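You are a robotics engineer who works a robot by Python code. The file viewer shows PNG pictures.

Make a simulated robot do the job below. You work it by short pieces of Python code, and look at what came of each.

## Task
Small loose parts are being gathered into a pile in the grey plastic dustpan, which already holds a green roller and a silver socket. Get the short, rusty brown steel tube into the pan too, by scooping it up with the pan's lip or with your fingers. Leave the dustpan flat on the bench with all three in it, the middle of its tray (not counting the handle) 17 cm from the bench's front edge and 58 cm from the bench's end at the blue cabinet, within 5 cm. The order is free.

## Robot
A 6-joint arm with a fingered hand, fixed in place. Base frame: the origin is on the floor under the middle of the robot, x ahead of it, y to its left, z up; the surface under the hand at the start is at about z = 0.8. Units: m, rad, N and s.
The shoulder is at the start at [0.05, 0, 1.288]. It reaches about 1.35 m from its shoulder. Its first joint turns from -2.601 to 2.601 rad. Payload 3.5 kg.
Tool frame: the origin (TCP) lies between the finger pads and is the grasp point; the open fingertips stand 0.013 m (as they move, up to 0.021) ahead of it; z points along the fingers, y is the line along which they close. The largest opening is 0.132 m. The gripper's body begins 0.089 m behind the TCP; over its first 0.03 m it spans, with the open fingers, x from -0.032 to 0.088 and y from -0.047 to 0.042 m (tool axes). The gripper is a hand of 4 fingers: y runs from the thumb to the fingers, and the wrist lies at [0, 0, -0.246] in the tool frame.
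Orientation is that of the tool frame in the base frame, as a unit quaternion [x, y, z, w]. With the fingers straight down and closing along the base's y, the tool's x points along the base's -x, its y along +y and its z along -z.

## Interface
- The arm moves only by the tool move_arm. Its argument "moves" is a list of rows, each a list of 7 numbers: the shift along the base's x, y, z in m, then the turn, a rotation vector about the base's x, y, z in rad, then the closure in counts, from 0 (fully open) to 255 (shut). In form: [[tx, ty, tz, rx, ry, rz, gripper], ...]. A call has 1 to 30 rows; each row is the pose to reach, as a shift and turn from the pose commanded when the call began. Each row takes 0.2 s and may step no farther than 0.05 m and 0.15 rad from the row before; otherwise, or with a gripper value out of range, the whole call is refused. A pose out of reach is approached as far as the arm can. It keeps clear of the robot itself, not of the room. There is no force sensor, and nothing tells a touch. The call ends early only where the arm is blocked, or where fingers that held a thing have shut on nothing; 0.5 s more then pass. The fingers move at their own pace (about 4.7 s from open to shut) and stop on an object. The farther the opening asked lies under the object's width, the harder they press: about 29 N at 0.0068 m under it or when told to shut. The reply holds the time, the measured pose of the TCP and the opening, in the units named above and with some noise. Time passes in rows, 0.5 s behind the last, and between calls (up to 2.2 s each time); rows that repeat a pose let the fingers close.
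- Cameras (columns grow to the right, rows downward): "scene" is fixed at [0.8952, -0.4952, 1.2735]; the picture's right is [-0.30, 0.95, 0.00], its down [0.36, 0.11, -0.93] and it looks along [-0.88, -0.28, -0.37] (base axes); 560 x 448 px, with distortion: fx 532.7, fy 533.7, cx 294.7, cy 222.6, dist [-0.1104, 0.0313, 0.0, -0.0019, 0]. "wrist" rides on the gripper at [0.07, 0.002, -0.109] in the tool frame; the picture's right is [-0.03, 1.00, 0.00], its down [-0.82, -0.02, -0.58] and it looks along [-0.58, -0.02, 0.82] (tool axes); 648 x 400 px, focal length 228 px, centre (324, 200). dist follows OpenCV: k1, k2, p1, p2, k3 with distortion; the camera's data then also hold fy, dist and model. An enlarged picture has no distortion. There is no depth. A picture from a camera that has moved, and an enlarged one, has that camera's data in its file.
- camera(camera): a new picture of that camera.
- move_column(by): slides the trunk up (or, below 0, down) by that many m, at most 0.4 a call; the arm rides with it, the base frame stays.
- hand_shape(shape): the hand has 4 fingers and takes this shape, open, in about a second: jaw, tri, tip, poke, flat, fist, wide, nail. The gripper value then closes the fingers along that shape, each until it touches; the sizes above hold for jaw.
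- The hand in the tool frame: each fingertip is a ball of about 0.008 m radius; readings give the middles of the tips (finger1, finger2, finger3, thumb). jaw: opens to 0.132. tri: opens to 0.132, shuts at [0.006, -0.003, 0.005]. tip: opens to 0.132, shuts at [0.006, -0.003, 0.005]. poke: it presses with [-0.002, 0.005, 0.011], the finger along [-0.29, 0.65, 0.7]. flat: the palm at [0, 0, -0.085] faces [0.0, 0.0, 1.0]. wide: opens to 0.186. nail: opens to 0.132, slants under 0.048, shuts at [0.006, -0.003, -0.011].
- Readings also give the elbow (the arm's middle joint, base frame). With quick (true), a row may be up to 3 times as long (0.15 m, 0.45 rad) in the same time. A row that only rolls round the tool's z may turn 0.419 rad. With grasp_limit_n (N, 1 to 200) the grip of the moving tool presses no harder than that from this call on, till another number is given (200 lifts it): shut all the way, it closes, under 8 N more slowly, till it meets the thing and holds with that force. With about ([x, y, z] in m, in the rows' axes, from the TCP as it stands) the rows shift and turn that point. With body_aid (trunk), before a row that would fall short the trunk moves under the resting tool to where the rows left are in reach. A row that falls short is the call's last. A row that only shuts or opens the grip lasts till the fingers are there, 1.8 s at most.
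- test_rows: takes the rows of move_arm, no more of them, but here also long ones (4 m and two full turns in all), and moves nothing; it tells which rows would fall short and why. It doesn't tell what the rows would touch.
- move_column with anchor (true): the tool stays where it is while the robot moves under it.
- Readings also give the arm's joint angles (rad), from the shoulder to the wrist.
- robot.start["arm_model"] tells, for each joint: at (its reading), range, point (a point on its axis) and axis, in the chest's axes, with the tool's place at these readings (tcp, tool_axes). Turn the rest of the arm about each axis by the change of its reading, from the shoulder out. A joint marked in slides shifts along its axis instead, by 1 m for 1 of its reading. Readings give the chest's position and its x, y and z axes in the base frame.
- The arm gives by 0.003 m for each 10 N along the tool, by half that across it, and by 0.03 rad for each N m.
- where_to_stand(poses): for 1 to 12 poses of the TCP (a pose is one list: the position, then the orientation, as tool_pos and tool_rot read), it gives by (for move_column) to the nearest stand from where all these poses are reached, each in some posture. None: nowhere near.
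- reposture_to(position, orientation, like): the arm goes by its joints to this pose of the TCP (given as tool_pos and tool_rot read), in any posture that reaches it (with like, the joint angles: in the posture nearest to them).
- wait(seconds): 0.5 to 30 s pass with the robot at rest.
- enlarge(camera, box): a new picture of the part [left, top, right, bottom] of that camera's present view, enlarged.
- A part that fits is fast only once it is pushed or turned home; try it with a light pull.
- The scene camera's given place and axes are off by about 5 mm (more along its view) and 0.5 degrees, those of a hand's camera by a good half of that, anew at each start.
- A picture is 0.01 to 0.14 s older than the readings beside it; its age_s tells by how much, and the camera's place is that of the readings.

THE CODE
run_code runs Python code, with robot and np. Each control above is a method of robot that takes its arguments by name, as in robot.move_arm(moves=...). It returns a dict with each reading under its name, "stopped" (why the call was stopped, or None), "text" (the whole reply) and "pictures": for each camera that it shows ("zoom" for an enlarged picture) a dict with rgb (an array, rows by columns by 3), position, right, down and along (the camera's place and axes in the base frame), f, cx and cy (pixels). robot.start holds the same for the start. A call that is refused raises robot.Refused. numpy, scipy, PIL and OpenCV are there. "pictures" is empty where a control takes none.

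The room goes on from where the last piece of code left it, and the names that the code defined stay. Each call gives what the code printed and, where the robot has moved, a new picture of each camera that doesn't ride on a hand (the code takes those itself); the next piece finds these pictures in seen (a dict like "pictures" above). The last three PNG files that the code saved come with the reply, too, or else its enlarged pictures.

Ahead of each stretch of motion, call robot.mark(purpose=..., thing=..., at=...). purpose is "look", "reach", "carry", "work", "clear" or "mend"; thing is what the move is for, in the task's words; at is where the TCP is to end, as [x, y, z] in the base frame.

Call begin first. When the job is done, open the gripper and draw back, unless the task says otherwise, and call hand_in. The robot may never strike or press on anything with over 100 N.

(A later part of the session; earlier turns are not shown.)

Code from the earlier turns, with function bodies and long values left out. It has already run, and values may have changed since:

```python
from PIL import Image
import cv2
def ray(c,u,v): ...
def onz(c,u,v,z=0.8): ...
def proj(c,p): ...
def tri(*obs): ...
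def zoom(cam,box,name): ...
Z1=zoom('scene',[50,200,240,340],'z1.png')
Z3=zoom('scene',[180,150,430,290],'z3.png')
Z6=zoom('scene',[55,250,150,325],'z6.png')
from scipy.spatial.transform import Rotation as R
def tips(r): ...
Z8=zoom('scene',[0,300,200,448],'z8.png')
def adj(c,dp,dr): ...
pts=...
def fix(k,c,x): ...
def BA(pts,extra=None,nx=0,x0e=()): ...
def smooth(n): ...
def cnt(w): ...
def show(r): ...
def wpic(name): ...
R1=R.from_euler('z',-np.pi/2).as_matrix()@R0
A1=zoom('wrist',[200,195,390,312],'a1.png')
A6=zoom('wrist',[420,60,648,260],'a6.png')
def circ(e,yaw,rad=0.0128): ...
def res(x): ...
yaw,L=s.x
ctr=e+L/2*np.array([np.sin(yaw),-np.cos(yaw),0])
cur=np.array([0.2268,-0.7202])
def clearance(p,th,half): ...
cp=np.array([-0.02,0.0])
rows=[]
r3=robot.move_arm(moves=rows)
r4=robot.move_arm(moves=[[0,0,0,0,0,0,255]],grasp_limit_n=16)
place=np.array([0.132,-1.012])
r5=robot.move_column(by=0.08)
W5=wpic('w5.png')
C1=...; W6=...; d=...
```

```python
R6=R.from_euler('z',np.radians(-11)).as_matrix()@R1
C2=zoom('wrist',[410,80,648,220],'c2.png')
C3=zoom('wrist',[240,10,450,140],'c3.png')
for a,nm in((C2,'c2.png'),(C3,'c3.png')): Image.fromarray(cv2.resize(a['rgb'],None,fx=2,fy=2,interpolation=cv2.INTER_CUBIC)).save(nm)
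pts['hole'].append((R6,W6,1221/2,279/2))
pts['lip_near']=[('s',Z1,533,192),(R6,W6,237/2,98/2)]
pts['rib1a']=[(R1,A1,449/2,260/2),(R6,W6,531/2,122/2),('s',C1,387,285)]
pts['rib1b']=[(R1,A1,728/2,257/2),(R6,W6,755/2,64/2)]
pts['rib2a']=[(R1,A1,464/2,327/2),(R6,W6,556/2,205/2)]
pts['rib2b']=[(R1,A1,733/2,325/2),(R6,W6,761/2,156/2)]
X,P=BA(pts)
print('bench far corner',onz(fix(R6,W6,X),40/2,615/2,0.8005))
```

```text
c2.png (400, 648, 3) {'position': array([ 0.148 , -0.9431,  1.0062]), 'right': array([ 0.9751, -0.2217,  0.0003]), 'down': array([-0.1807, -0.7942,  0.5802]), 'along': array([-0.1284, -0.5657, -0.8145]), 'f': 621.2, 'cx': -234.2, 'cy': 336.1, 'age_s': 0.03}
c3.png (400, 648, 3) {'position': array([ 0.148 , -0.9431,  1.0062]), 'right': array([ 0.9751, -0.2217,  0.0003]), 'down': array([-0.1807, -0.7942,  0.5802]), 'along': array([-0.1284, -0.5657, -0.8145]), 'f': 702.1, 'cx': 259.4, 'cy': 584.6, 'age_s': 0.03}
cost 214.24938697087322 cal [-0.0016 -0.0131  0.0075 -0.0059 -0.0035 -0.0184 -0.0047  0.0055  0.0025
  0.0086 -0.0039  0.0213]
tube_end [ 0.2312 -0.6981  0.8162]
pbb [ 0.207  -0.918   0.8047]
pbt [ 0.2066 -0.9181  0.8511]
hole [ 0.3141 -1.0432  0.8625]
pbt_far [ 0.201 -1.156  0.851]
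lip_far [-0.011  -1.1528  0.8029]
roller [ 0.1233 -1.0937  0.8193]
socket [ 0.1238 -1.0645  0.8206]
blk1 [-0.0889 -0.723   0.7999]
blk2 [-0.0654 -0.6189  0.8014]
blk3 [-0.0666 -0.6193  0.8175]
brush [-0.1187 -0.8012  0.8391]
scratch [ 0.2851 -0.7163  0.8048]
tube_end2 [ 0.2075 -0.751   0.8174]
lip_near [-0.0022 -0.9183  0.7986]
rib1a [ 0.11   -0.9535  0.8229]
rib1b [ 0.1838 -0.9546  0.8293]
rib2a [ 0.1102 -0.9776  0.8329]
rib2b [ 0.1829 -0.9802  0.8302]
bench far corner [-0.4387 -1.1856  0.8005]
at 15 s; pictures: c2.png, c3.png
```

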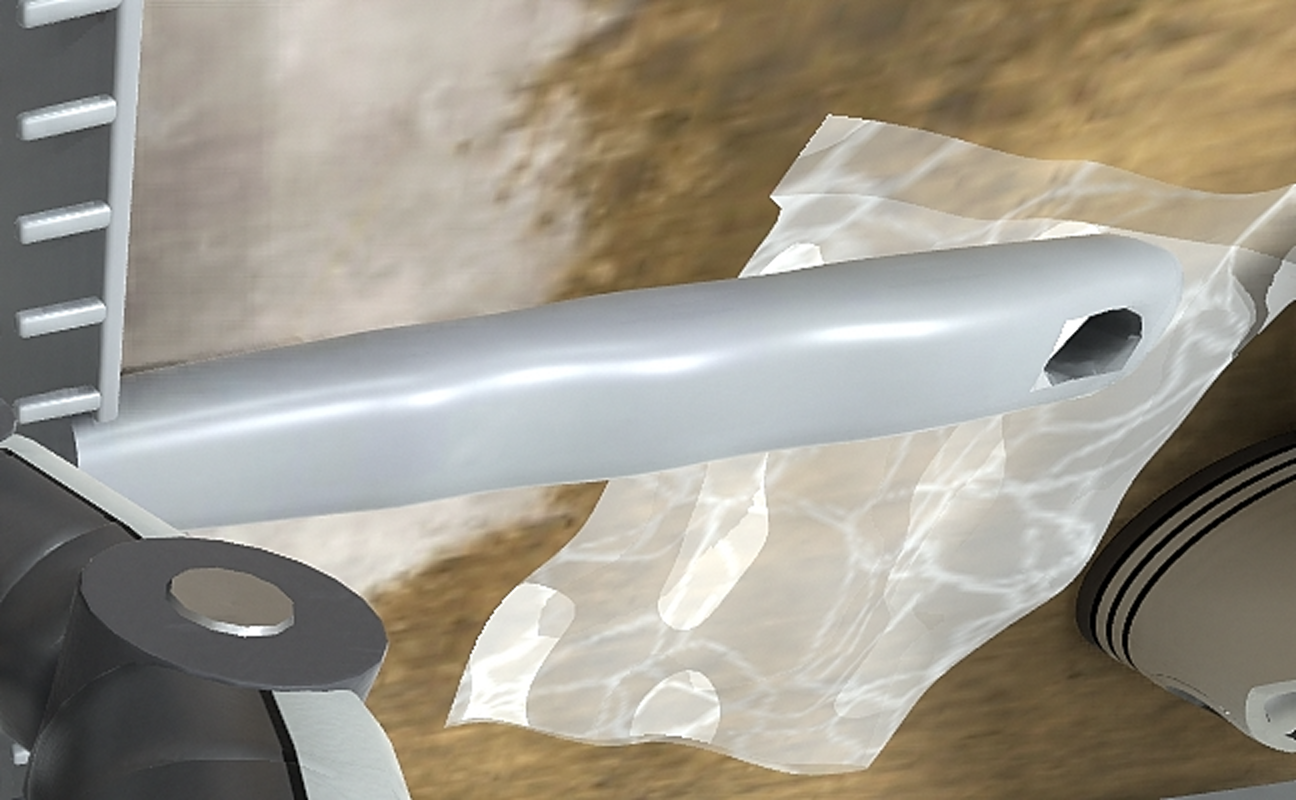

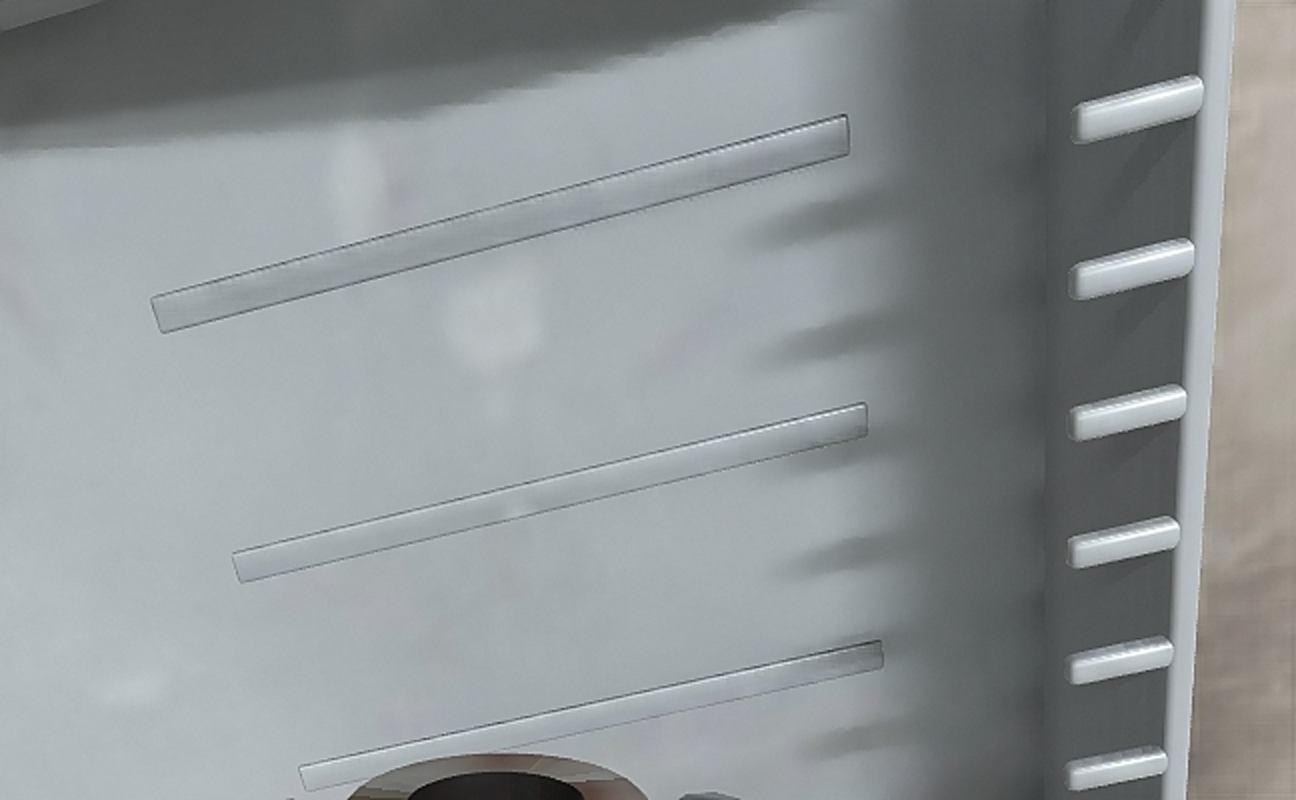

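```python
pts['rib1a']=[(R1,A1,449/2,260/2),(R6,C3,237/2,568/2)]
pts['rib1b']=[(R1,A1,728/2,257/2),(R6,C3,867/2,419/2)]
pts['rib2a']=[(R1,A1,464/2,327/2),(R6,C3,303/2,779/2)]
pts['rib2b']=[(R1,A1,733/2,325/2),(R6,C3,883/2,654/2)]
pts['rib0a']=[(R6,C3,157/2,316/2),('s',C1,387,285)]
X,P=BA(pts)
print('bench far corner',onz(fix(R6,W6,X),40/2,615/2,0.8005))
# handle sections: tangent lines in the y-z plane from several views
def edge_at_x(c,poly,x,y0=-1.0405,zg=0.845):
    # returns line (point,dir) in yz through silhouette at the given x
    best=None
    poly=np.array(poly,float)
    for t in np.linspace(0,len(poly)-1.001,300):
        i=int(t);u,v=poly[i]+(t-i)*(poly[i+1]-poly[i]);o,dd=ray(c,u,v)
        k=((np.array([y0,zg])-o[1:])@dd[1:])/(dd[1:]@dd[1:]);p=o+k*dd
        if best is None or abs(p[0]-x)<best[0]:best=(abs(p[0]-x),p[1:],dd[1:]/np.linalg.norm(dd[1:]))
    return best
views=[(fix(R6,C2,X),np.array([(122,375),(370,330),(520,308),(640,290),(760,276),(1080,233)])/2,np.array([(185,528),(360,513),(470,492),(640,476),(800,447),(1000,413)])/2),
(fix(R1,A1,X),np.array([(820,450),(900,452),(1000,458),(1060,461),(1150,470)])/2,np.array([(820,525),(900,533),(1000,533),(1060,543),(1150,543)])/2),
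(fix('s',Z6,X),[(345,148),(280,185),(235,215),(200,231),(165,255),(130,272),(85,312)],[(398,205),(335,245),(290,270),(250,300),(180,335),(125,362)])]
for x in(0.23,0.245,0.26,0.275,0.29,0.305):
    A=[];b=[];wd=[]
    for c,p1,p2 in views:
        e1=edge_at_x(c,p1,x);e2=edge_at_x(c,p2,x);dd=(e1[2]+e2[2]);dd/=np.linalg.norm(dd);nn=np.array([-dd[1],dd[0]])
        A.append(nn);b.append(nn@(e1[1]+e2[1])/2);wd.append((round(abs(nn@(e1[1]-e2[1])),4),round(np.degrees(np.arctan2(abs(dd[0]),abs(dd[1]))))))
    print(x,np.linalg.lstsq(np.array(A),np.array(b),rcond=None)[0],wd)
```

```text
cost 193.3811937590557 cal [-0.0029 -0.0089  0.0049 -0.0064 -0.0009 -0.0124 -0.0027  0.0035  0.0007
  0.0039 -0.0061  0.009 ]
tube_end [ 0.2313 -0.6973  0.8166]
pbb [ 0.2095 -0.9169  0.806 ]
pbt [ 0.2089 -0.9172  0.8521]
hole [ 0.3172 -1.0409  0.8629]
pbt_far [ 0.2067 -1.1524  0.8539]
lip_far [-0.0034 -1.15    0.8068]
roller [ 0.1286 -1.0914  0.8221]
socket [ 0.1287 -1.0626  0.8232]
blk1 [-0.0874 -0.7252  0.8013]
blk2 [-0.0663 -0.6212  0.8017]
blk3 [-0.0677 -0.6216  0.8176]
brush [-0.1152 -0.8029  0.8414]
scratch [ 0.2858 -0.715   0.8055]
tube_end2 [ 0.2067 -0.7513  0.8172]
lip_near [-0.003  -0.9185  0.7998]
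rib1a [ 0.1022 -0.9816  0.8029]
rib1b [ 0.1871 -0.983   0.8035]
rib2a [ 0.1011 -1.0122  0.8015]
rib2b [ 0.1866 -1.013   0.8032]
rib0a [ 0.108  -0.9527  0.8183]
bench far corner [-0.4366 -1.1912  0.8005]
0.23 [-1.0437  0.8432] [(np.float64(0.0234), 31), (np.float64(0.0231), 52), (np.float64(0.0239), 51)]
0.245 [-1.0442  0.8442] [(np.float64(0.0243), 31), (np.float64(0.023), 52), (np.float64(0.0227), 51)]
0.26 [-1.0443  0.8453] [(np.float64(0.0238), 31), (np.float64(0.0221), 52), (np.float64(0.0235), 51)]
0.275 [-1.0451  0.8463] [(np.float64(0.0244), 32), (np.float64(0.0228), 52), (np.float64(0.0234), 51)]
0.29 [-1.0444  0.849 ] [(np.float64(0.0235), 32), (np.float64(0.0232), 52), (np.float64(0.0225), 52)]
0.305 [-1.0444  0.8503] [(np.float64(0.0225), 32), (np.float64(0.0217), 52), (np.float64(0.0197), 52)]
at 15 s; pictures: none, as the robot has not moved
```

```python
del pts['rib0a']
pts['rib1a'].append(('s',C1,387,285))
X,P=BA(pts)
print('bench far corner',onz(fix(R6,W6,X),40/2,615/2,0.8005))
views=[(fix(R6,C2,X),)+views[0][1:],(fix(R1,A1,X),)+views[1][1:],(fix('s',Z6,X),)+views[2][1:]]
for x in(0.23,0.245,0.26,0.275,0.29,0.305):
    A=[];b=[];wd=[]
    for c,p1,p2 in views:
        e1=edge_at_x(c,p1,x);e2=edge_at_x(c,p2,x);dd=(e1[2]+e2[2]);dd/=np.linalg.norm(dd);nn=np.array([-dd[1],dd[0]])
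        A.append(nn);b.append(nn@(e1[1]+e2[1])/2);wd.append(round(float((b[-1]-nn[0]*-1.0405)/nn[1]),4))
    print(x,np.linalg.lstsq(np.array(A),np.array(b),rcond=None)[0],wd)
```

```text
cost 10.115103169690663 cal [ 0.005  -0.0016  0.0072 -0.0026  0.0015 -0.0019 -0.0015  0.0003  0.0006
 -0.0024 -0.0075  0.003 ]
tube_end [ 0.2312 -0.6975  0.814 ]
pbb [ 0.2111 -0.9201  0.8015]
pbt [ 0.2104 -0.9206  0.8481]
hole [ 0.3217 -1.0426  0.8595]
pbt_far [ 0.2079 -1.1629  0.8477]
lip_far [-0.0064 -1.1622  0.7994]
roller [ 0.128  -1.1009  0.8156]
socket [ 0.1279 -1.0714  0.8169]
blk1 [-0.0864 -0.7267  0.8014]
blk2 [-0.065  -0.6227  0.8027]
blk3 [-0.0662 -0.6231  0.8189]
brush [-0.1156 -0.8054  0.8399]
scratch [ 0.2859 -0.7151  0.8015]
tube_end2 [ 0.2037 -0.7546  0.8125]
lip_near [-0.0023 -0.9187  0.8016]
rib1a [ 0.1012 -0.9805  0.8038]
rib1b [ 0.186  -0.9818  0.8033]
rib2a [ 0.1005 -1.011   0.8025]
rib2b [ 0.1858 -1.0121  0.8027]
bench far corner [-0.4292 -1.1903  0.8005]
0.23 [-1.0416  0.8445] [0.8463, 0.8452, 0.8455]
0.245 [-1.042   0.8455] [0.848, 0.8463, 0.8471]
0.26 [-1.042   0.8466] [0.8491, 0.8472, 0.8485]
0.275 [-1.043   0.8474] [0.8514, 0.8488, 0.8499]
0.29 [-1.0426  0.8494] [0.8527, 0.8506, 0.8514]
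0.305 [-1.0419  0.8519] [0.854, 0.8519, 0.8541]
at 15 s; pictures: none, as the robot has not moved
```

```python
robot.mark(purpose='carry',thing='rusty brown steel tube',at=[0.132,-1.012,0.8205])
r7=robot.move_column(by=-0.0777);print(r7['tool_pos'],r7['grip_width'],r7['stopped'])
W7=wpic('w7.png')
if not r7['stopped']:
    robot.mark(purpose='clear',thing='rusty brown steel tube',at=[0.132,-1.012,0.89])
    r8=robot.move_arm(moves=[[0,0,0,0,0,0,round(cnt(0.044))]]);show(r8)
    W8=wpic('w8.png')
C4=zoom('scene',[50,190,240,340],'c4.png')
```

```text
[0.1329, -1.0129, 0.821] 0.0215 None
time: 18.0
tool_pos: [0.1327, -1.013, 0.8207]
tool_rot: [0.772, 0.635, -0.001, 0.002]
grip_width: 0.0441
shape: jaw
fingertips: [[0.0176, 0.0304, 0.0038], [-0.0188, 0.0306, 0.0053], [-0.0179, -0.0287, 0.0046], [0.0173, -0.0303, 0.0054]]
joint angles: [1.491, 0.0, 0.267, 0.267, 0.0, -1.567, -1.293]
elbow: [0.1243, -0.9119, 1.0688]
joints allow a turn about the tool's z of: [4.189, -1.571]
trunk travel left (down, up): [-0.732, 0.238]
chest position: [0.0009, -0.0005, 1.0673]
chest axes: [[1.0, 0.0, 0.0], [0.0, 1.0, 0.0], [0.0, 0.0, 1.0]]
c4.png (445, 560, 3) {'position': array([ 0.8952, -0.4952,  1.2735]), 'right': array([-0.3013,  0.9535,  0.    ]), 'down': array([ 0.3569,  0.1128, -0.9273]), 'along': array([-0.8842, -0.2794, -0.3743]), 'f': 1520.0, 'cx': 716.1, 'cy': 98.5, 'age_s': 0.084}
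at 18 s; pictures: scene, w7.png, w8.png, c4.png
```

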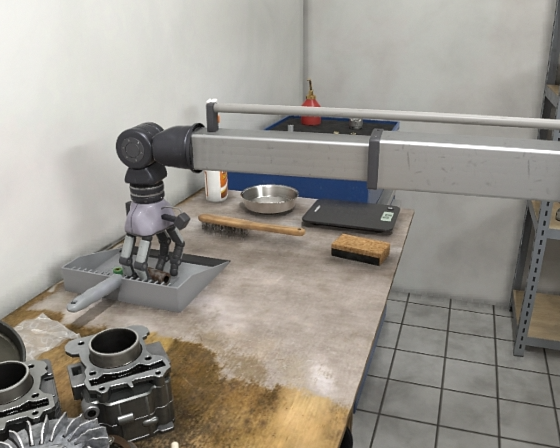

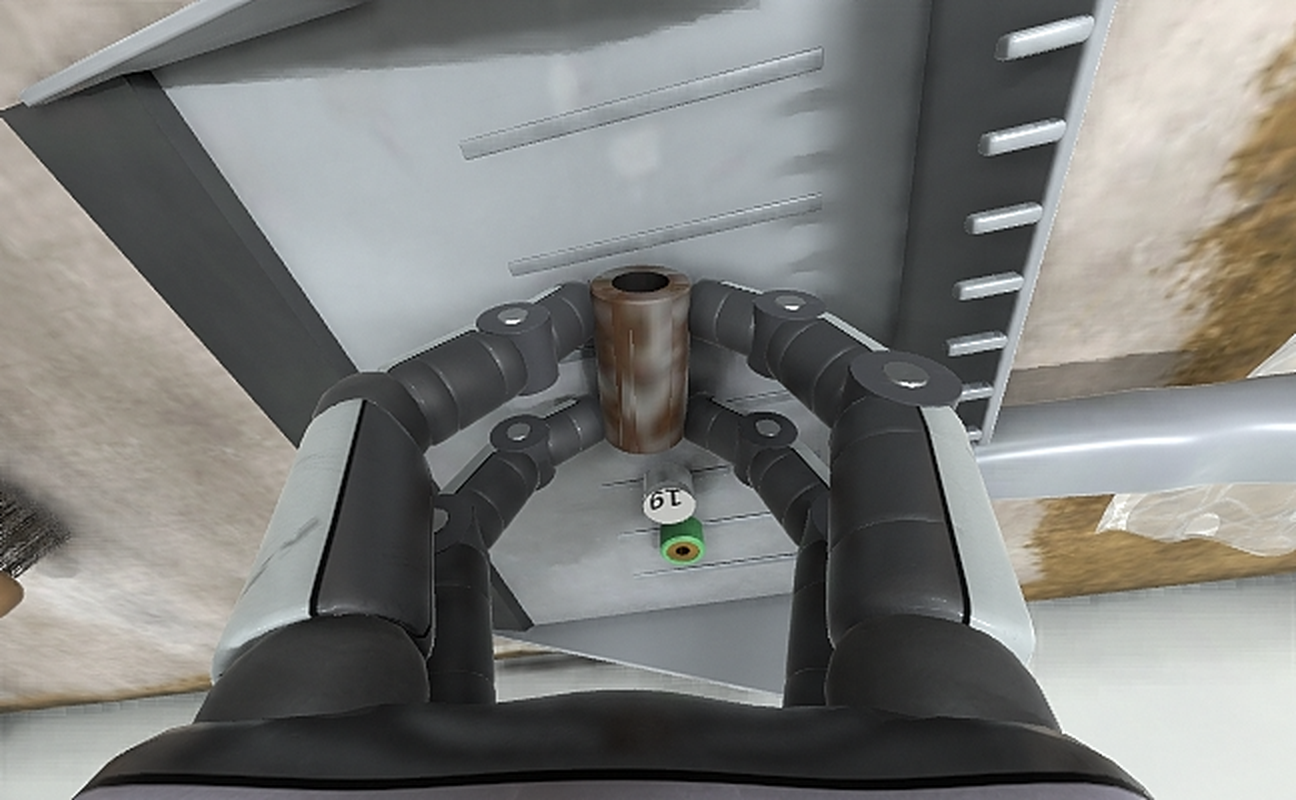

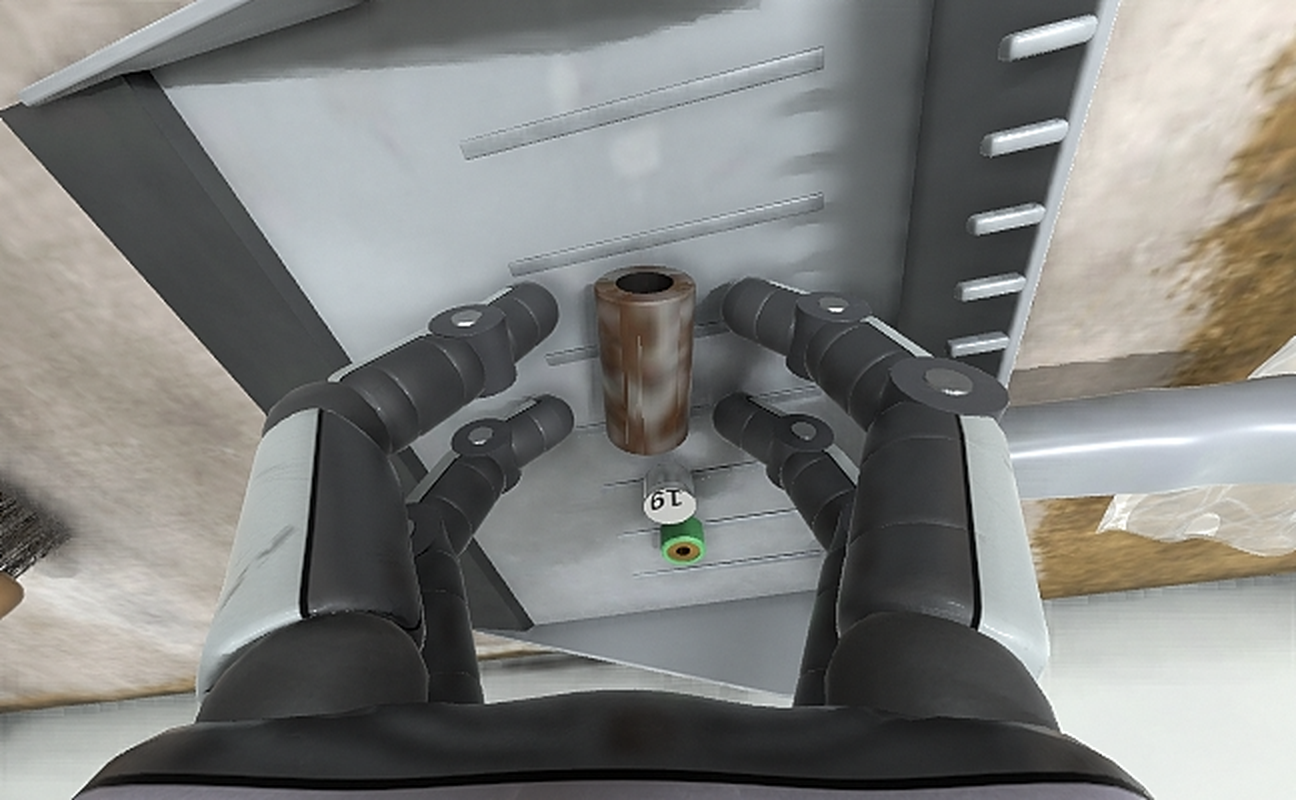

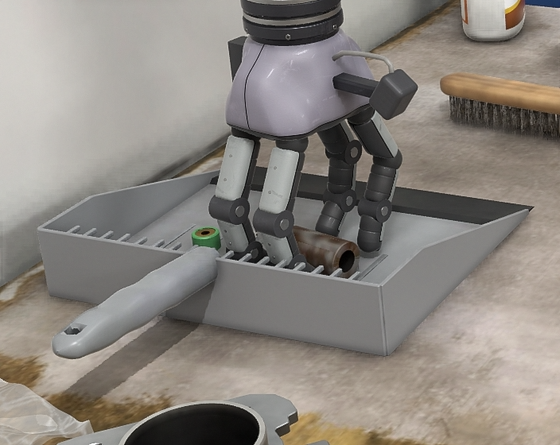

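```python
print('engine cylinder ear',tri((fix('s',Z8,X),238,133),(fix(R1,A6,X),437/2,643/2)))
r9=robot.move_column(by=0.066);print(r9['tool_pos'],r9['stopped'])
hp=np.array([0.250,-1.0415])
robot.mark(purpose='reach',thing='grey plastic dustpan',at=[0.250,-1.0415,0.850])
d=hp-np.array([0.1322,-1.0122]);dth=np.radians(-79)
n=14
r10=robot.move_arm(moves=[[d[0]*s_,d[1]*s_,0,0,0,dth*s_,round(cnt(0.044+0.014*s_))] for s_ in smooth(n)]);show(r10)
W10=wpic('w10.png')
C5=zoom('scene',[20,190,240,350],'c5.png')
```

```text
engine cylinder ear (array([ 0.4192, -0.9363,  0.8554]), [0.0193, 0.0193])
[0.1326, -1.0118, 0.8877] None
time: 22.2
tool_pos: [0.2505, -1.0413, 0.8874]
tool_rot: [1.0, -0.003, -0.002, -0.001]
grip_width: 0.0568
shape: jaw
fingertips: [[0.0178, 0.0362, 0.0053], [-0.0179, 0.0359, 0.0052], [-0.0184, -0.0364, 0.0053], [0.0185, -0.036, 0.0048]]
joint angles: [1.381, 0.0, 0.291, 0.291, -0.002, -1.576, 0.195]
elbow: [0.2318, -0.9415, 1.1338]
joints allow a turn about the tool's z of: [2.793, -3.142]
trunk travel left (down, up): [-0.798, 0.172]
chest position: [-0.0001, -0.0012, 1.1318]
chest axes: [[1.0, 0.0, 0.0], [0.0, 1.0, 0.0], [0.0, 0.0, 1.0]]
c5.png (445, 560, 3) {'position': array([ 0.8952, -0.4952,  1.2735]), 'right': array([-0.3013,  0.9535,  0.    ]), 'down': array([ 0.3569,  0.1128, -0.9273]), 'along': array([-0.8842, -0.2794, -0.3743]), 'f': 1304.2, 'cx': 693.9, 'cy': 102.8, 'age_s': 0.065}
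at 22 s; pictures: scene, w10.png, c5.png
```

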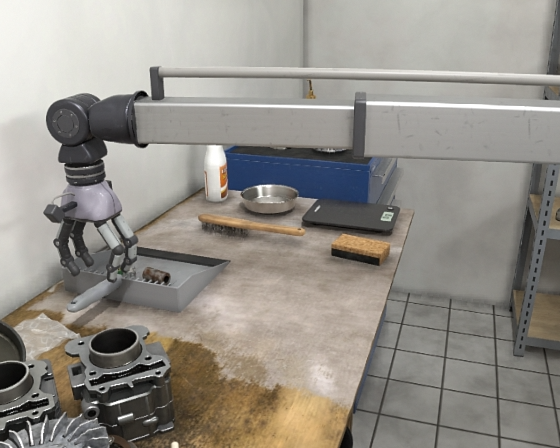

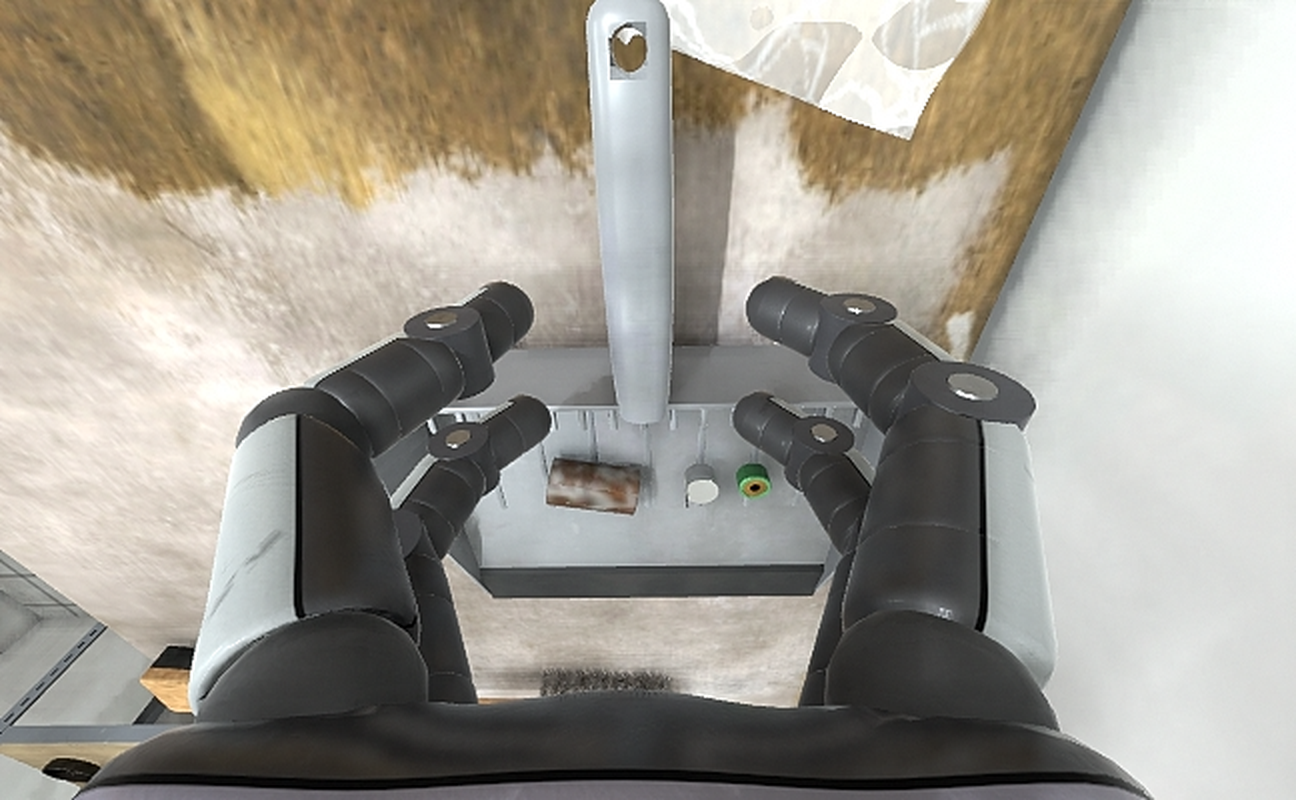

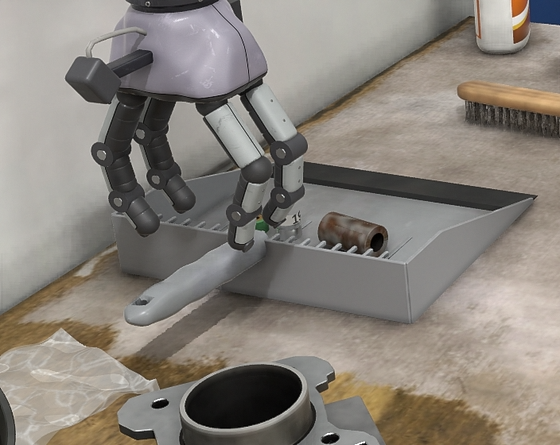

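```python
R5=R.from_euler('z',yaw).as_matrix()@R1; R10=R.from_euler('z',-np.pi/2).as_matrix()@R1
p,e_=tri((fix(R5,W5,X),1258/2,443/2),(fix(R1,A6,X),437/2,643/2));print('ear hole',p,e_,'ear tip',onz(fix(R5,W5,X),1192/2,442/2,p[2]),'base',onz(fix(R5,W5,X),1097/2,335/2,0.803))
print('handle tip',onz(fix(R10,W10,X),628/2,-4/2,0.853))
print('handle mid',[onz(fix(R10,W10,X),u/2,v/2,0.846) for u,v in[(606,300),(673,300),(612,370),(672,370)]])
print('front edge',[onz(fix(R10,W10,X),u/2,v/2,0.8005) for u,v in[(2,551),(105,627)]])
r11=robot.move_column(by=-0.037);show(r11)
W11=wpic('w11.png')
C6=zoom('scene',[50,245,160,333],'c6.png')
```

```text
ear hole [ 0.3934 -0.8877  0.8817] [0.0002, 0.0002] ear tip [ 0.3706 -0.8797  0.8817] base [ 0.3973 -0.8867  0.803 ]
handle tip [ 0.3338 -1.0388  0.853 ]
handle mid [array([ 0.2556, -1.0263,  0.846 ]), array([ 0.2548, -1.0495,  0.846 ]), array([ 0.227 , -1.0262,  0.846 ]), array([ 0.2263, -1.0491,  0.846 ])]
front edge [array([ 0.0647, -0.5874,  0.8005]), array([-0.0362, -0.5851,  0.8005])]
time: 23.3
tool_pos: [0.2496, -1.0417, 0.8507]
tool_rot: [1.0, 0.0, -0.002, -0.002]
grip_width: 0.0568
shape: jaw
fingertips: [[0.0178, 0.0362, 0.0053], [-0.0179, 0.0359, 0.0052], [-0.0184, -0.0364, 0.0053], [0.0185, -0.036, 0.0048]]
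joint angles: [1.381, 0.0, 0.291, 0.291, -0.002, -1.574, 0.192]
elbow: [0.2329, -0.9418, 1.093]
trunk travel left (down, up): [-0.761, 0.209]
chest position: [-0.0005, -0.0012, 1.0967]
chest axes: [[1.0, 0.0, 0.0], [0.0, 1.0, 0.0], [0.0, 0.0, 1.0]]
c6.png (445, 560, 3) {'position': array([ 0.8952, -0.4952,  1.2735]), 'right': array([-0.3013,  0.9535,  0.    ]), 'down': array([ 0.3569,  0.1128, -0.9273]), 'along': array([-0.8842, -0.2794, -0.3743]), 'f': 2585.6, 'cx': 1217.3, 'cy': -106.5, 'age_s': 0.058}
at 23 s; pictures: scene, w11.png, c6.png
```

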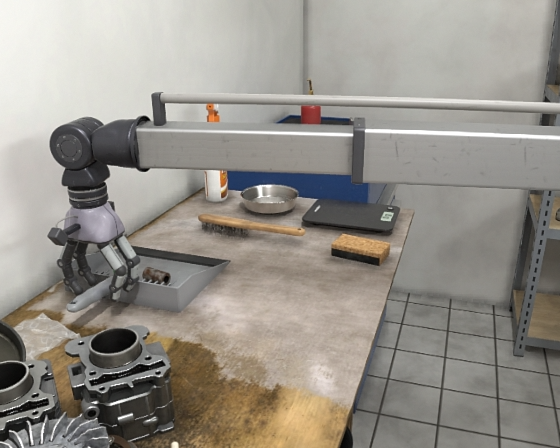

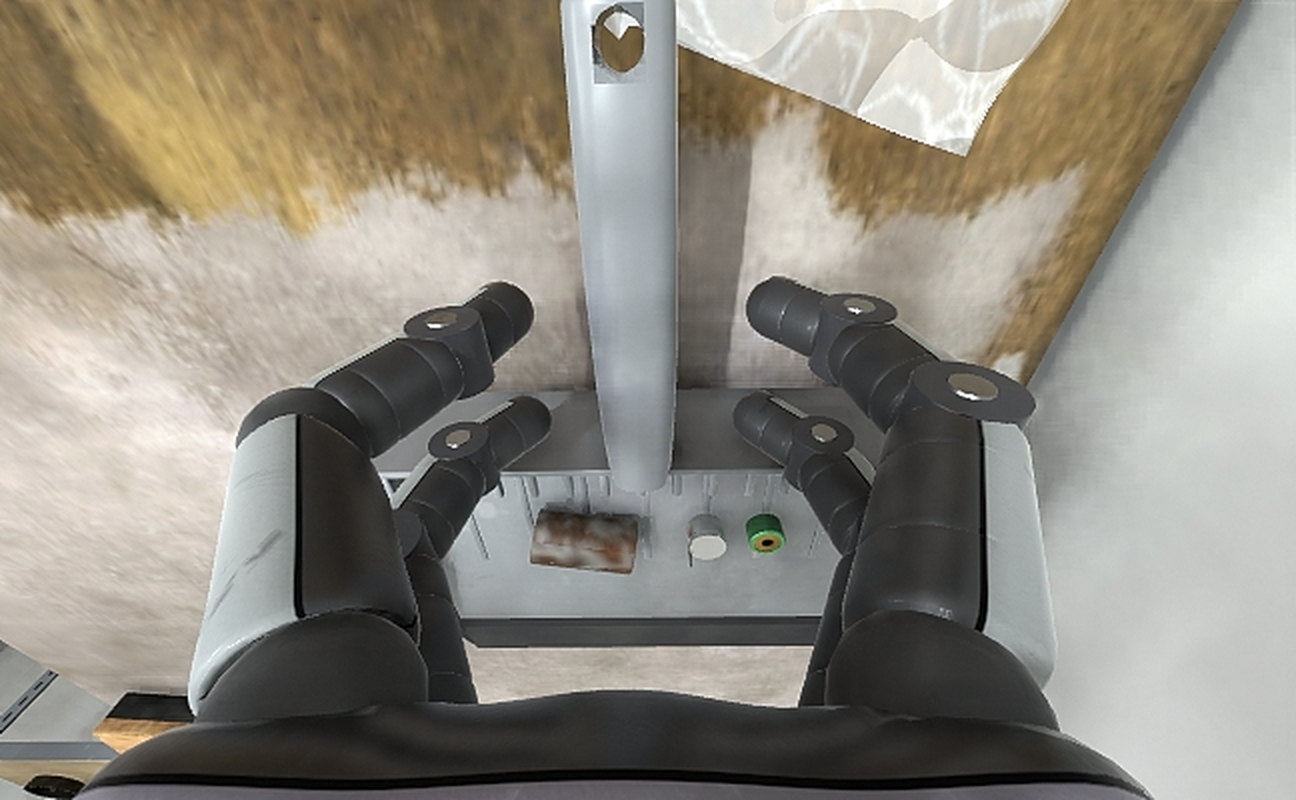

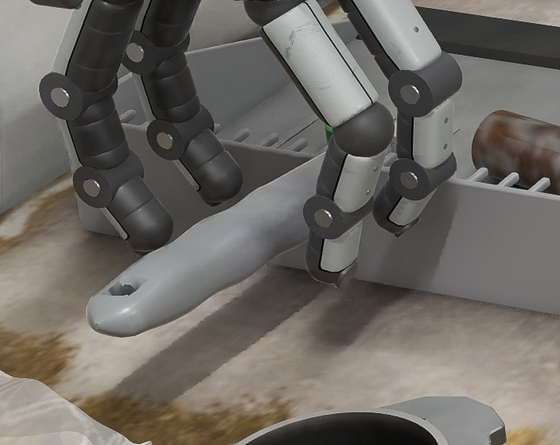

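```python
c=fix('s',Z8,X)
outl=[onz(c,u,v,0.882)[:2] for u,v in[(195,150),(205,128),(240,115),(265,112),(385,85),(415,87),(425,100),(420,115),(465,165),(480,200)]]
c5=fix(R5,W5,X)
outl+=[onz(c5,u/2,v/2,0.803)[:2] for u,v in[(1097,335),(1110,313)]]
for z in(0.83,0.85,0.87): print(z,onz(c,452,127,z),onz(c,412,135,z))
print(tri((c,452,127),(c5,1243/2,352/2)))
outl+=[np.array([0.4362,-0.8049]),np.array([0.46,-0.793]),onz(c,452,127,0.86)[:2]]
print(np.array(outl))
goal=np.array([-0.424+0.58,-0.589-0.17]);mid=np.array([0.103,-1.040]);D=goal-mid;print('goal',goal,'shift',D)
def path(s):
    P0,P1,P2,P3=np.zeros(2),np.array([-0.004,0.17]),np.array([-0.004,0.235]),D
    return (1-s)**3*P0+3*s*(1-s)**2*P1+3*s*s*(1-s)*P2+s**3*P3
pp=np.array([path(s) for s in np.linspace(0,1,400)])
cl=[min(np.linalg.norm(np.array([0.323,-1.040])+q-o) for o in outl)-0.012 for q in pp];print('min clearance',min(cl),'end',cl[-1])
r12=robot.move_arm(moves=[[0,0.002,0,0,0,0,155],[0,0.002,0,0,0,0,255]],grasp_limit_n=25);show(r12)
W12=wpic('w12.png')
C7=zoom('scene',[40,210,240,350],'c7.png')
```

```text
0.83 [ 0.3358 -0.8829  0.83  ] [ 0.349  -0.8999  0.83  ]
0.85 [ 0.3608 -0.8657  0.85  ] [ 0.3735 -0.882   0.85  ]
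0.87 [ 0.3859 -0.8486  0.87  ] [ 0.3979 -0.8642  0.87  ]
(array([ 0.3854, -0.8501,  0.8708]), [0.0017, 0.0017])
[[ 0.4542 -0.946 ]
 [ 0.4377 -0.9538]
 [ 0.4232 -0.9447]
 [ 0.4173 -0.9345]
 [ 0.3783 -0.891 ]
 [ 0.3753 -0.8752]
 [ 0.3842 -0.8638]
 [ 0.3966 -0.859 ]
 [ 0.4262 -0.8163]
 [ 0.4474 -0.7962]
 [ 0.3973 -0.8867]
 [ 0.4007 -0.8753]
 [ 0.4362 -0.8049]
 [ 0.46   -0.793 ]
 [ 0.3734 -0.8572]]
goal [ 0.156 -0.759] shift [0.053 0.281]
min clearance 0.034803985305161905 end 0.06370237776978999
time: 25.4
tool_pos: [0.2498, -1.0378, 0.8501]
tool_rot: [1.0, 0.0, -0.002, -0.002]
grip_width: 0.0185
shape: jaw
fingertips: [[0.0183, 0.0161, 0.0048], [-0.0183, 0.0163, 0.0058], [-0.018, -0.0141, 0.0037], [0.0182, -0.0148, 0.0043]]
joint angles: [1.381, 0.0, 0.29, 0.29, -0.002, -1.574, 0.19]
elbow: [0.2308, -0.9417, 1.0967]
joints allow a turn about the tool's z of: [2.793, -3.142]
trunk travel left (down, up): [-0.761, 0.209]
chest position: [-0.0005, -0.0014, 1.0967]
chest axes: [[1.0, 0.0, 0.0], [0.0, 1.0, 0.0002], [0.0, -0.0002, 1.0]]
c7.png (445, 560, 3) {'position': array([ 0.8952, -0.4952,  1.2735]), 'right': array([-0.3013,  0.9535,  0.    ]), 'down': array([ 0.3569,  0.1128, -0.9273]), 'along': array([-0.8842, -0.2794, -0.3743]), 'f': 1440.0, 'cx': 707.9, 'cy': 63.1, 'age_s': 0.065}
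at 25 s; pictures: scene, w12.png, c7.png
```

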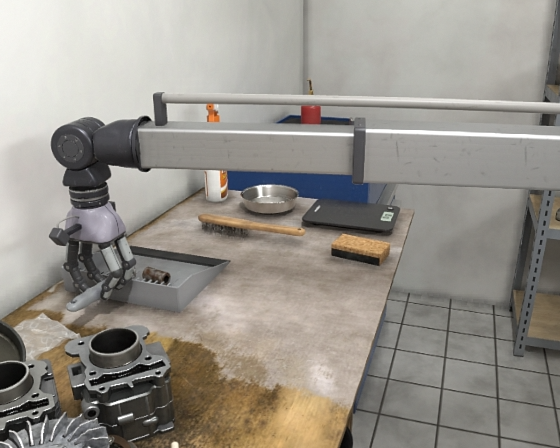

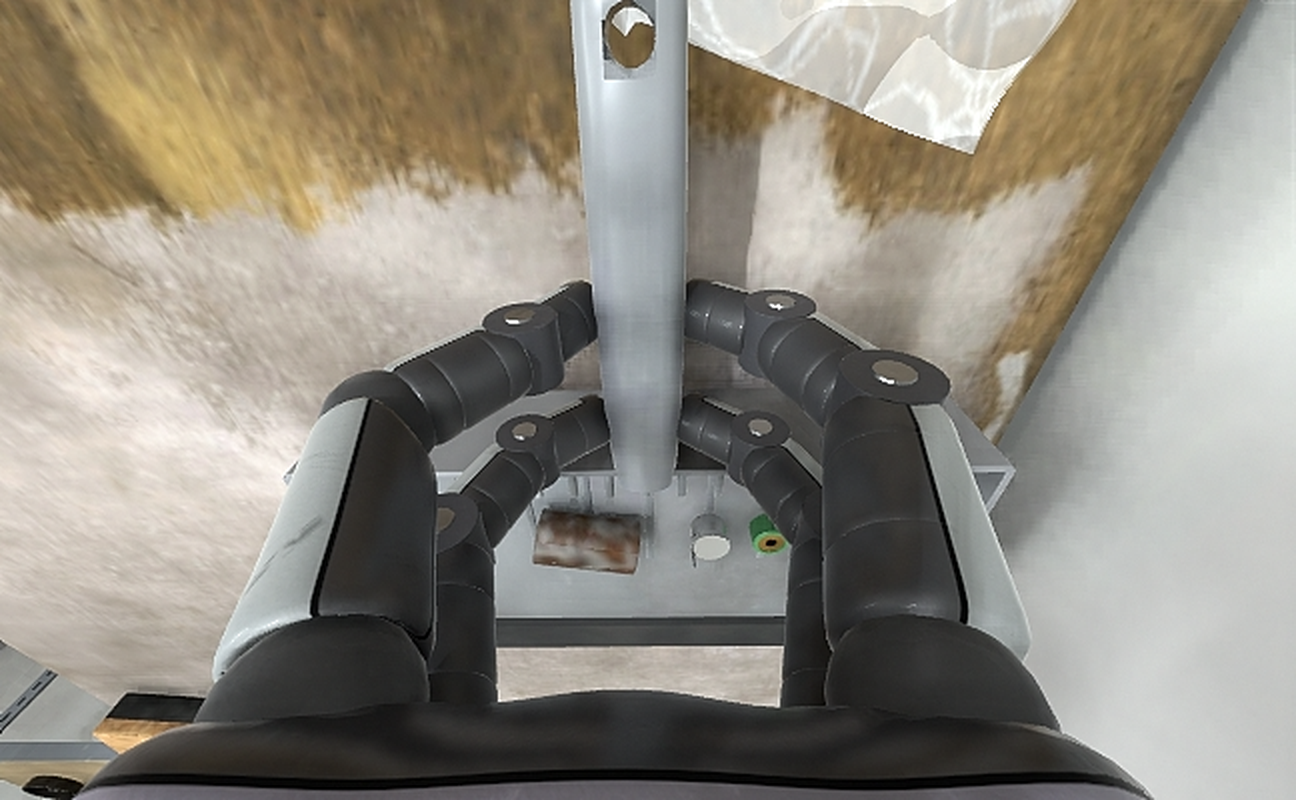

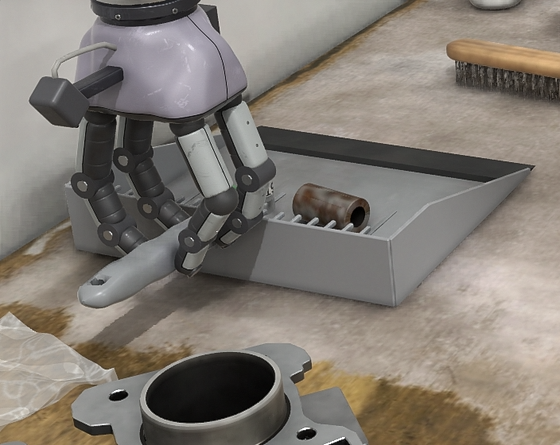

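```python
robot.mark(purpose='carry',thing='grey plastic dustpan',at=[float(0.250+D[0]),float(-1.039+D[1]),0.850])
al=np.r_[0,np.cumsum(np.linalg.norm(np.diff(pp,axis=0),axis=1))];al/=al[-1]
rows=[[float(np.interp(s_,al,pp[:,0])),float(np.interp(s_,al,pp[:,1])),0,0,0,0,255] for s_ in smooth(24)]
r13=robot.move_arm(moves=rows);show(r13)
W13=wpic('w13.png')
C8=zoom('scene',[130,240,370,410],'c8.png')
Image.fromarray(cv2.resize(C8['rgb'],None,fx=2,fy=2,interpolation=cv2.INTER_CUBIC)).save('c8.png')
```

```text
time: 30.5
tool_pos: [0.303, -0.7592, 0.8496]
tool_rot: [1.0, 0.001, -0.002, -0.001]
grip_width: 0.0185
shape: jaw
fingertips: [[0.0183, 0.0161, 0.0048], [-0.0183, 0.0163, 0.0058], [-0.018, -0.0141, 0.0037], [0.0182, -0.0148, 0.0043]]
joint angles: [1.25, 0.0, 0.161, 0.161, -0.002, -1.574, 0.321]
elbow: [0.2731, -0.6664, 1.096]
joints allow a turn about the tool's z of: [2.618, -3.316]
trunk travel left (down, up): [-0.761, 0.209]
chest position: [-0.0005, -0.0014, 1.0967]
chest axes: [[1.0, 0.0, 0.0], [0.0, 1.0, 0.0002], [0.0, -0.0002, 1.0]]
c8.png (445, 560, 3) {'position': array([ 0.8952, -0.4952,  1.2735]), 'right': array([-0.3013,  0.9535,  0.    ]), 'down': array([ 0.3569,  0.1128, -0.9273]), 'along': array([-0.8842, -0.2794, -0.3743]), 'f': 1218.0, 'cx': 384.7, 'cy': -15.9, 'age_s': 0.1}
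at 31 s; pictures: scene, w13.png, c8.png
```

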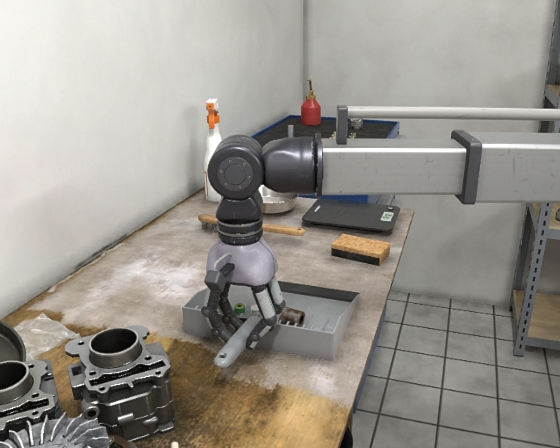

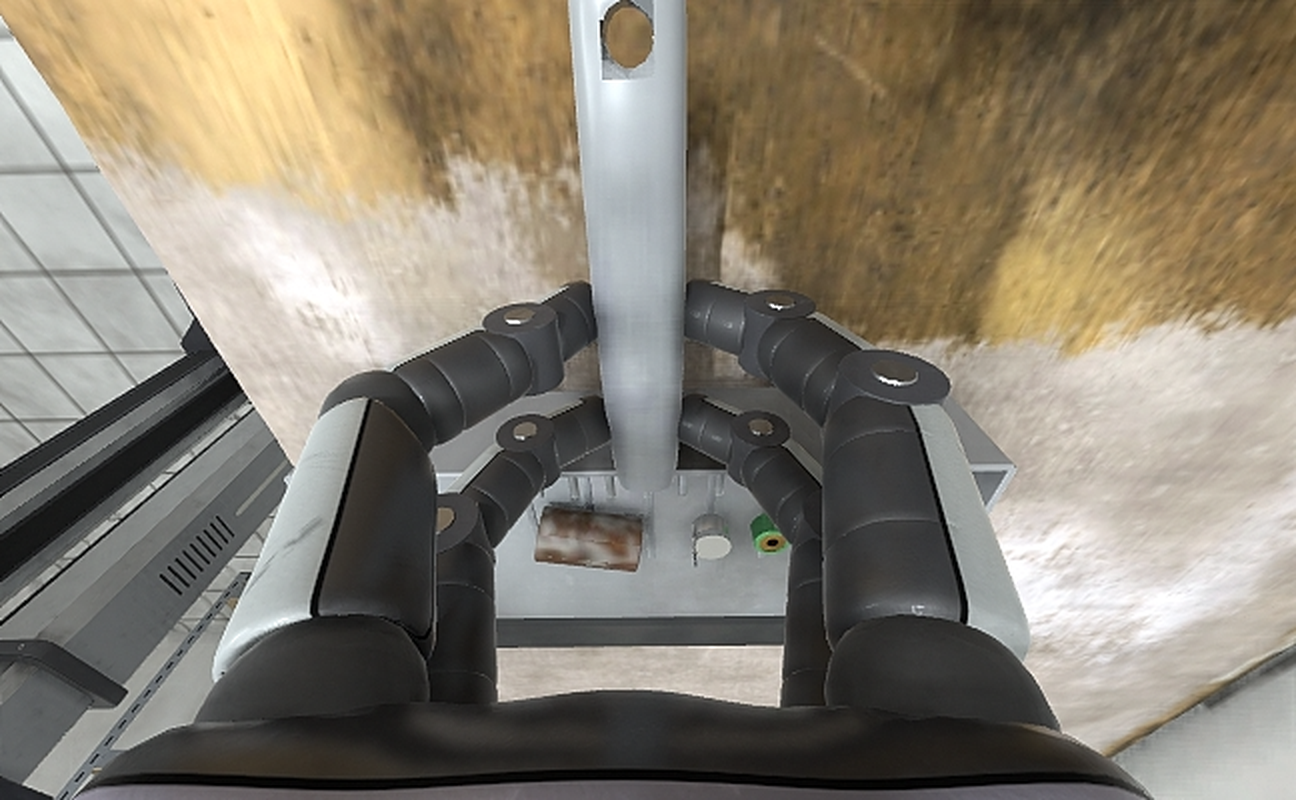

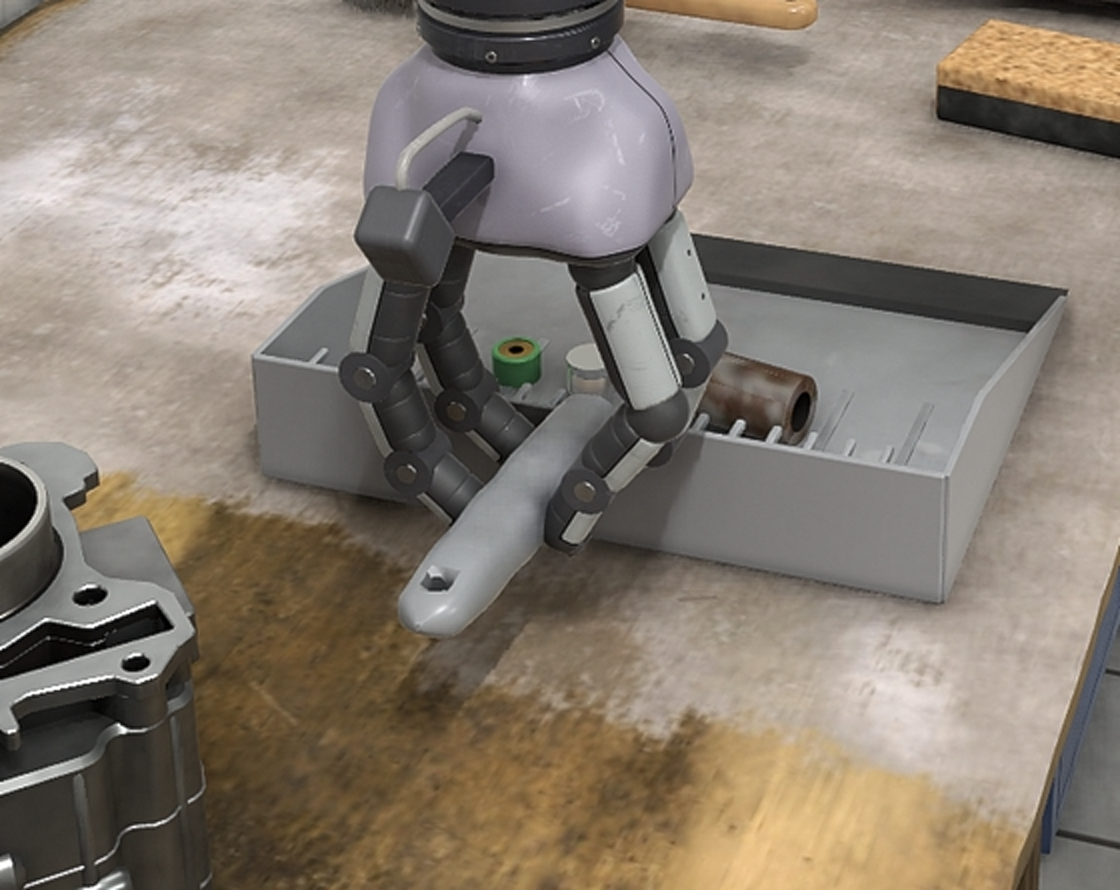

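```python
c=fix('s',C8,X)
cs_=[onz(c,u/2,v/2,0.801) for u,v in[(262,474),(941,603),(1068,289)]];print(cs_)
m=(cs_[0]+cs_[2])/2
fe=np.mean([onz(c,u/2,v/2,0.801)[1] for u,v in[(1119,545),(1040,800)]]);be=np.mean([onz(fix('s',Z3,X),u,v,0.801)[0] for u,v in [(523,199),(280,173),(120,156)]])
print('mid',m,'from front',fe-m[1],'from end',m[0]-be,'(wrist end)',m[0]+0.427)
if abs(fe-m[1]-0.17)<0.02 and abs(m[0]-be-0.58)<0.025:
    robot.mark(purpose='clear',thing='grey plastic dustpan',at=[0.303,-0.759,1.0])
    r14=robot.move_arm(moves=[[0,0,0,0,0,0,round(cnt(0.066))]]);print(r14['grip_width'],r14['stopped'])
    if r14['grip_width']>0.045:
        r15=robot.move_column(by=0.15);show(r15)
    W15=wpic('w15.png')
    C9=zoom('scene',[130,240,370,410],'c9.png')
    Image.fromarray(cv2.resize(C9['rgb'],None,fx=2,fy=2,interpolation=cv2.INTER_CUBIC)).save('c9.png')
```

```text
[array([ 0.2637, -0.8832,  0.801 ]), array([ 0.2647, -0.6397,  0.801 ]), array([ 0.0515, -0.6397,  0.801 ])]
mid [ 0.1576 -0.7615  0.801 ] from front 0.17065266340539798 from end 0.5819187205174263 (wrist end) 0.5845925663405938
0.0648 None
time: 34.1
tool_pos: [0.3031, -0.7578, 1.0004]
tool_rot: [1.0, 0.0, -0.002, -0.002]
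grip_width: 0.0649
shape: jaw
fingertips: [[0.0171, 0.0405, 0.0046], [-0.0182, 0.0411, 0.0053], [-0.018, -0.0408, 0.0049], [0.0172, -0.0419, 0.0052]]
joint angles: [1.25, 0.0, 0.161, 0.161, -0.002, -1.574, 0.325]
elbow: [0.2723, -0.6643, 1.2472]
trunk travel left (down, up): [-0.911, 0.059]
chest position: [0.0, 0.0008, 1.2469]
chest axes: [[1.0, 0.0, 0.0], [0.0, 1.0, -0.0001], [0.0, 0.0001, 1.0]]
c9.png (445, 560, 3) {'position': array([ 0.8952, -0.4952,  1.2735]), 'right': array([-0.3013,  0.9535,  0.    ]), 'down': array([ 0.3569,  0.1128, -0.9273]), 'along': array([-0.8842, -0.2794, -0.3743]), 'f': 1218.0, 'cx': 384.7, 'cy': -15.9, 'age_s': 0.064}
at 34 s; pictures: scene, w15.png, c9.png
```

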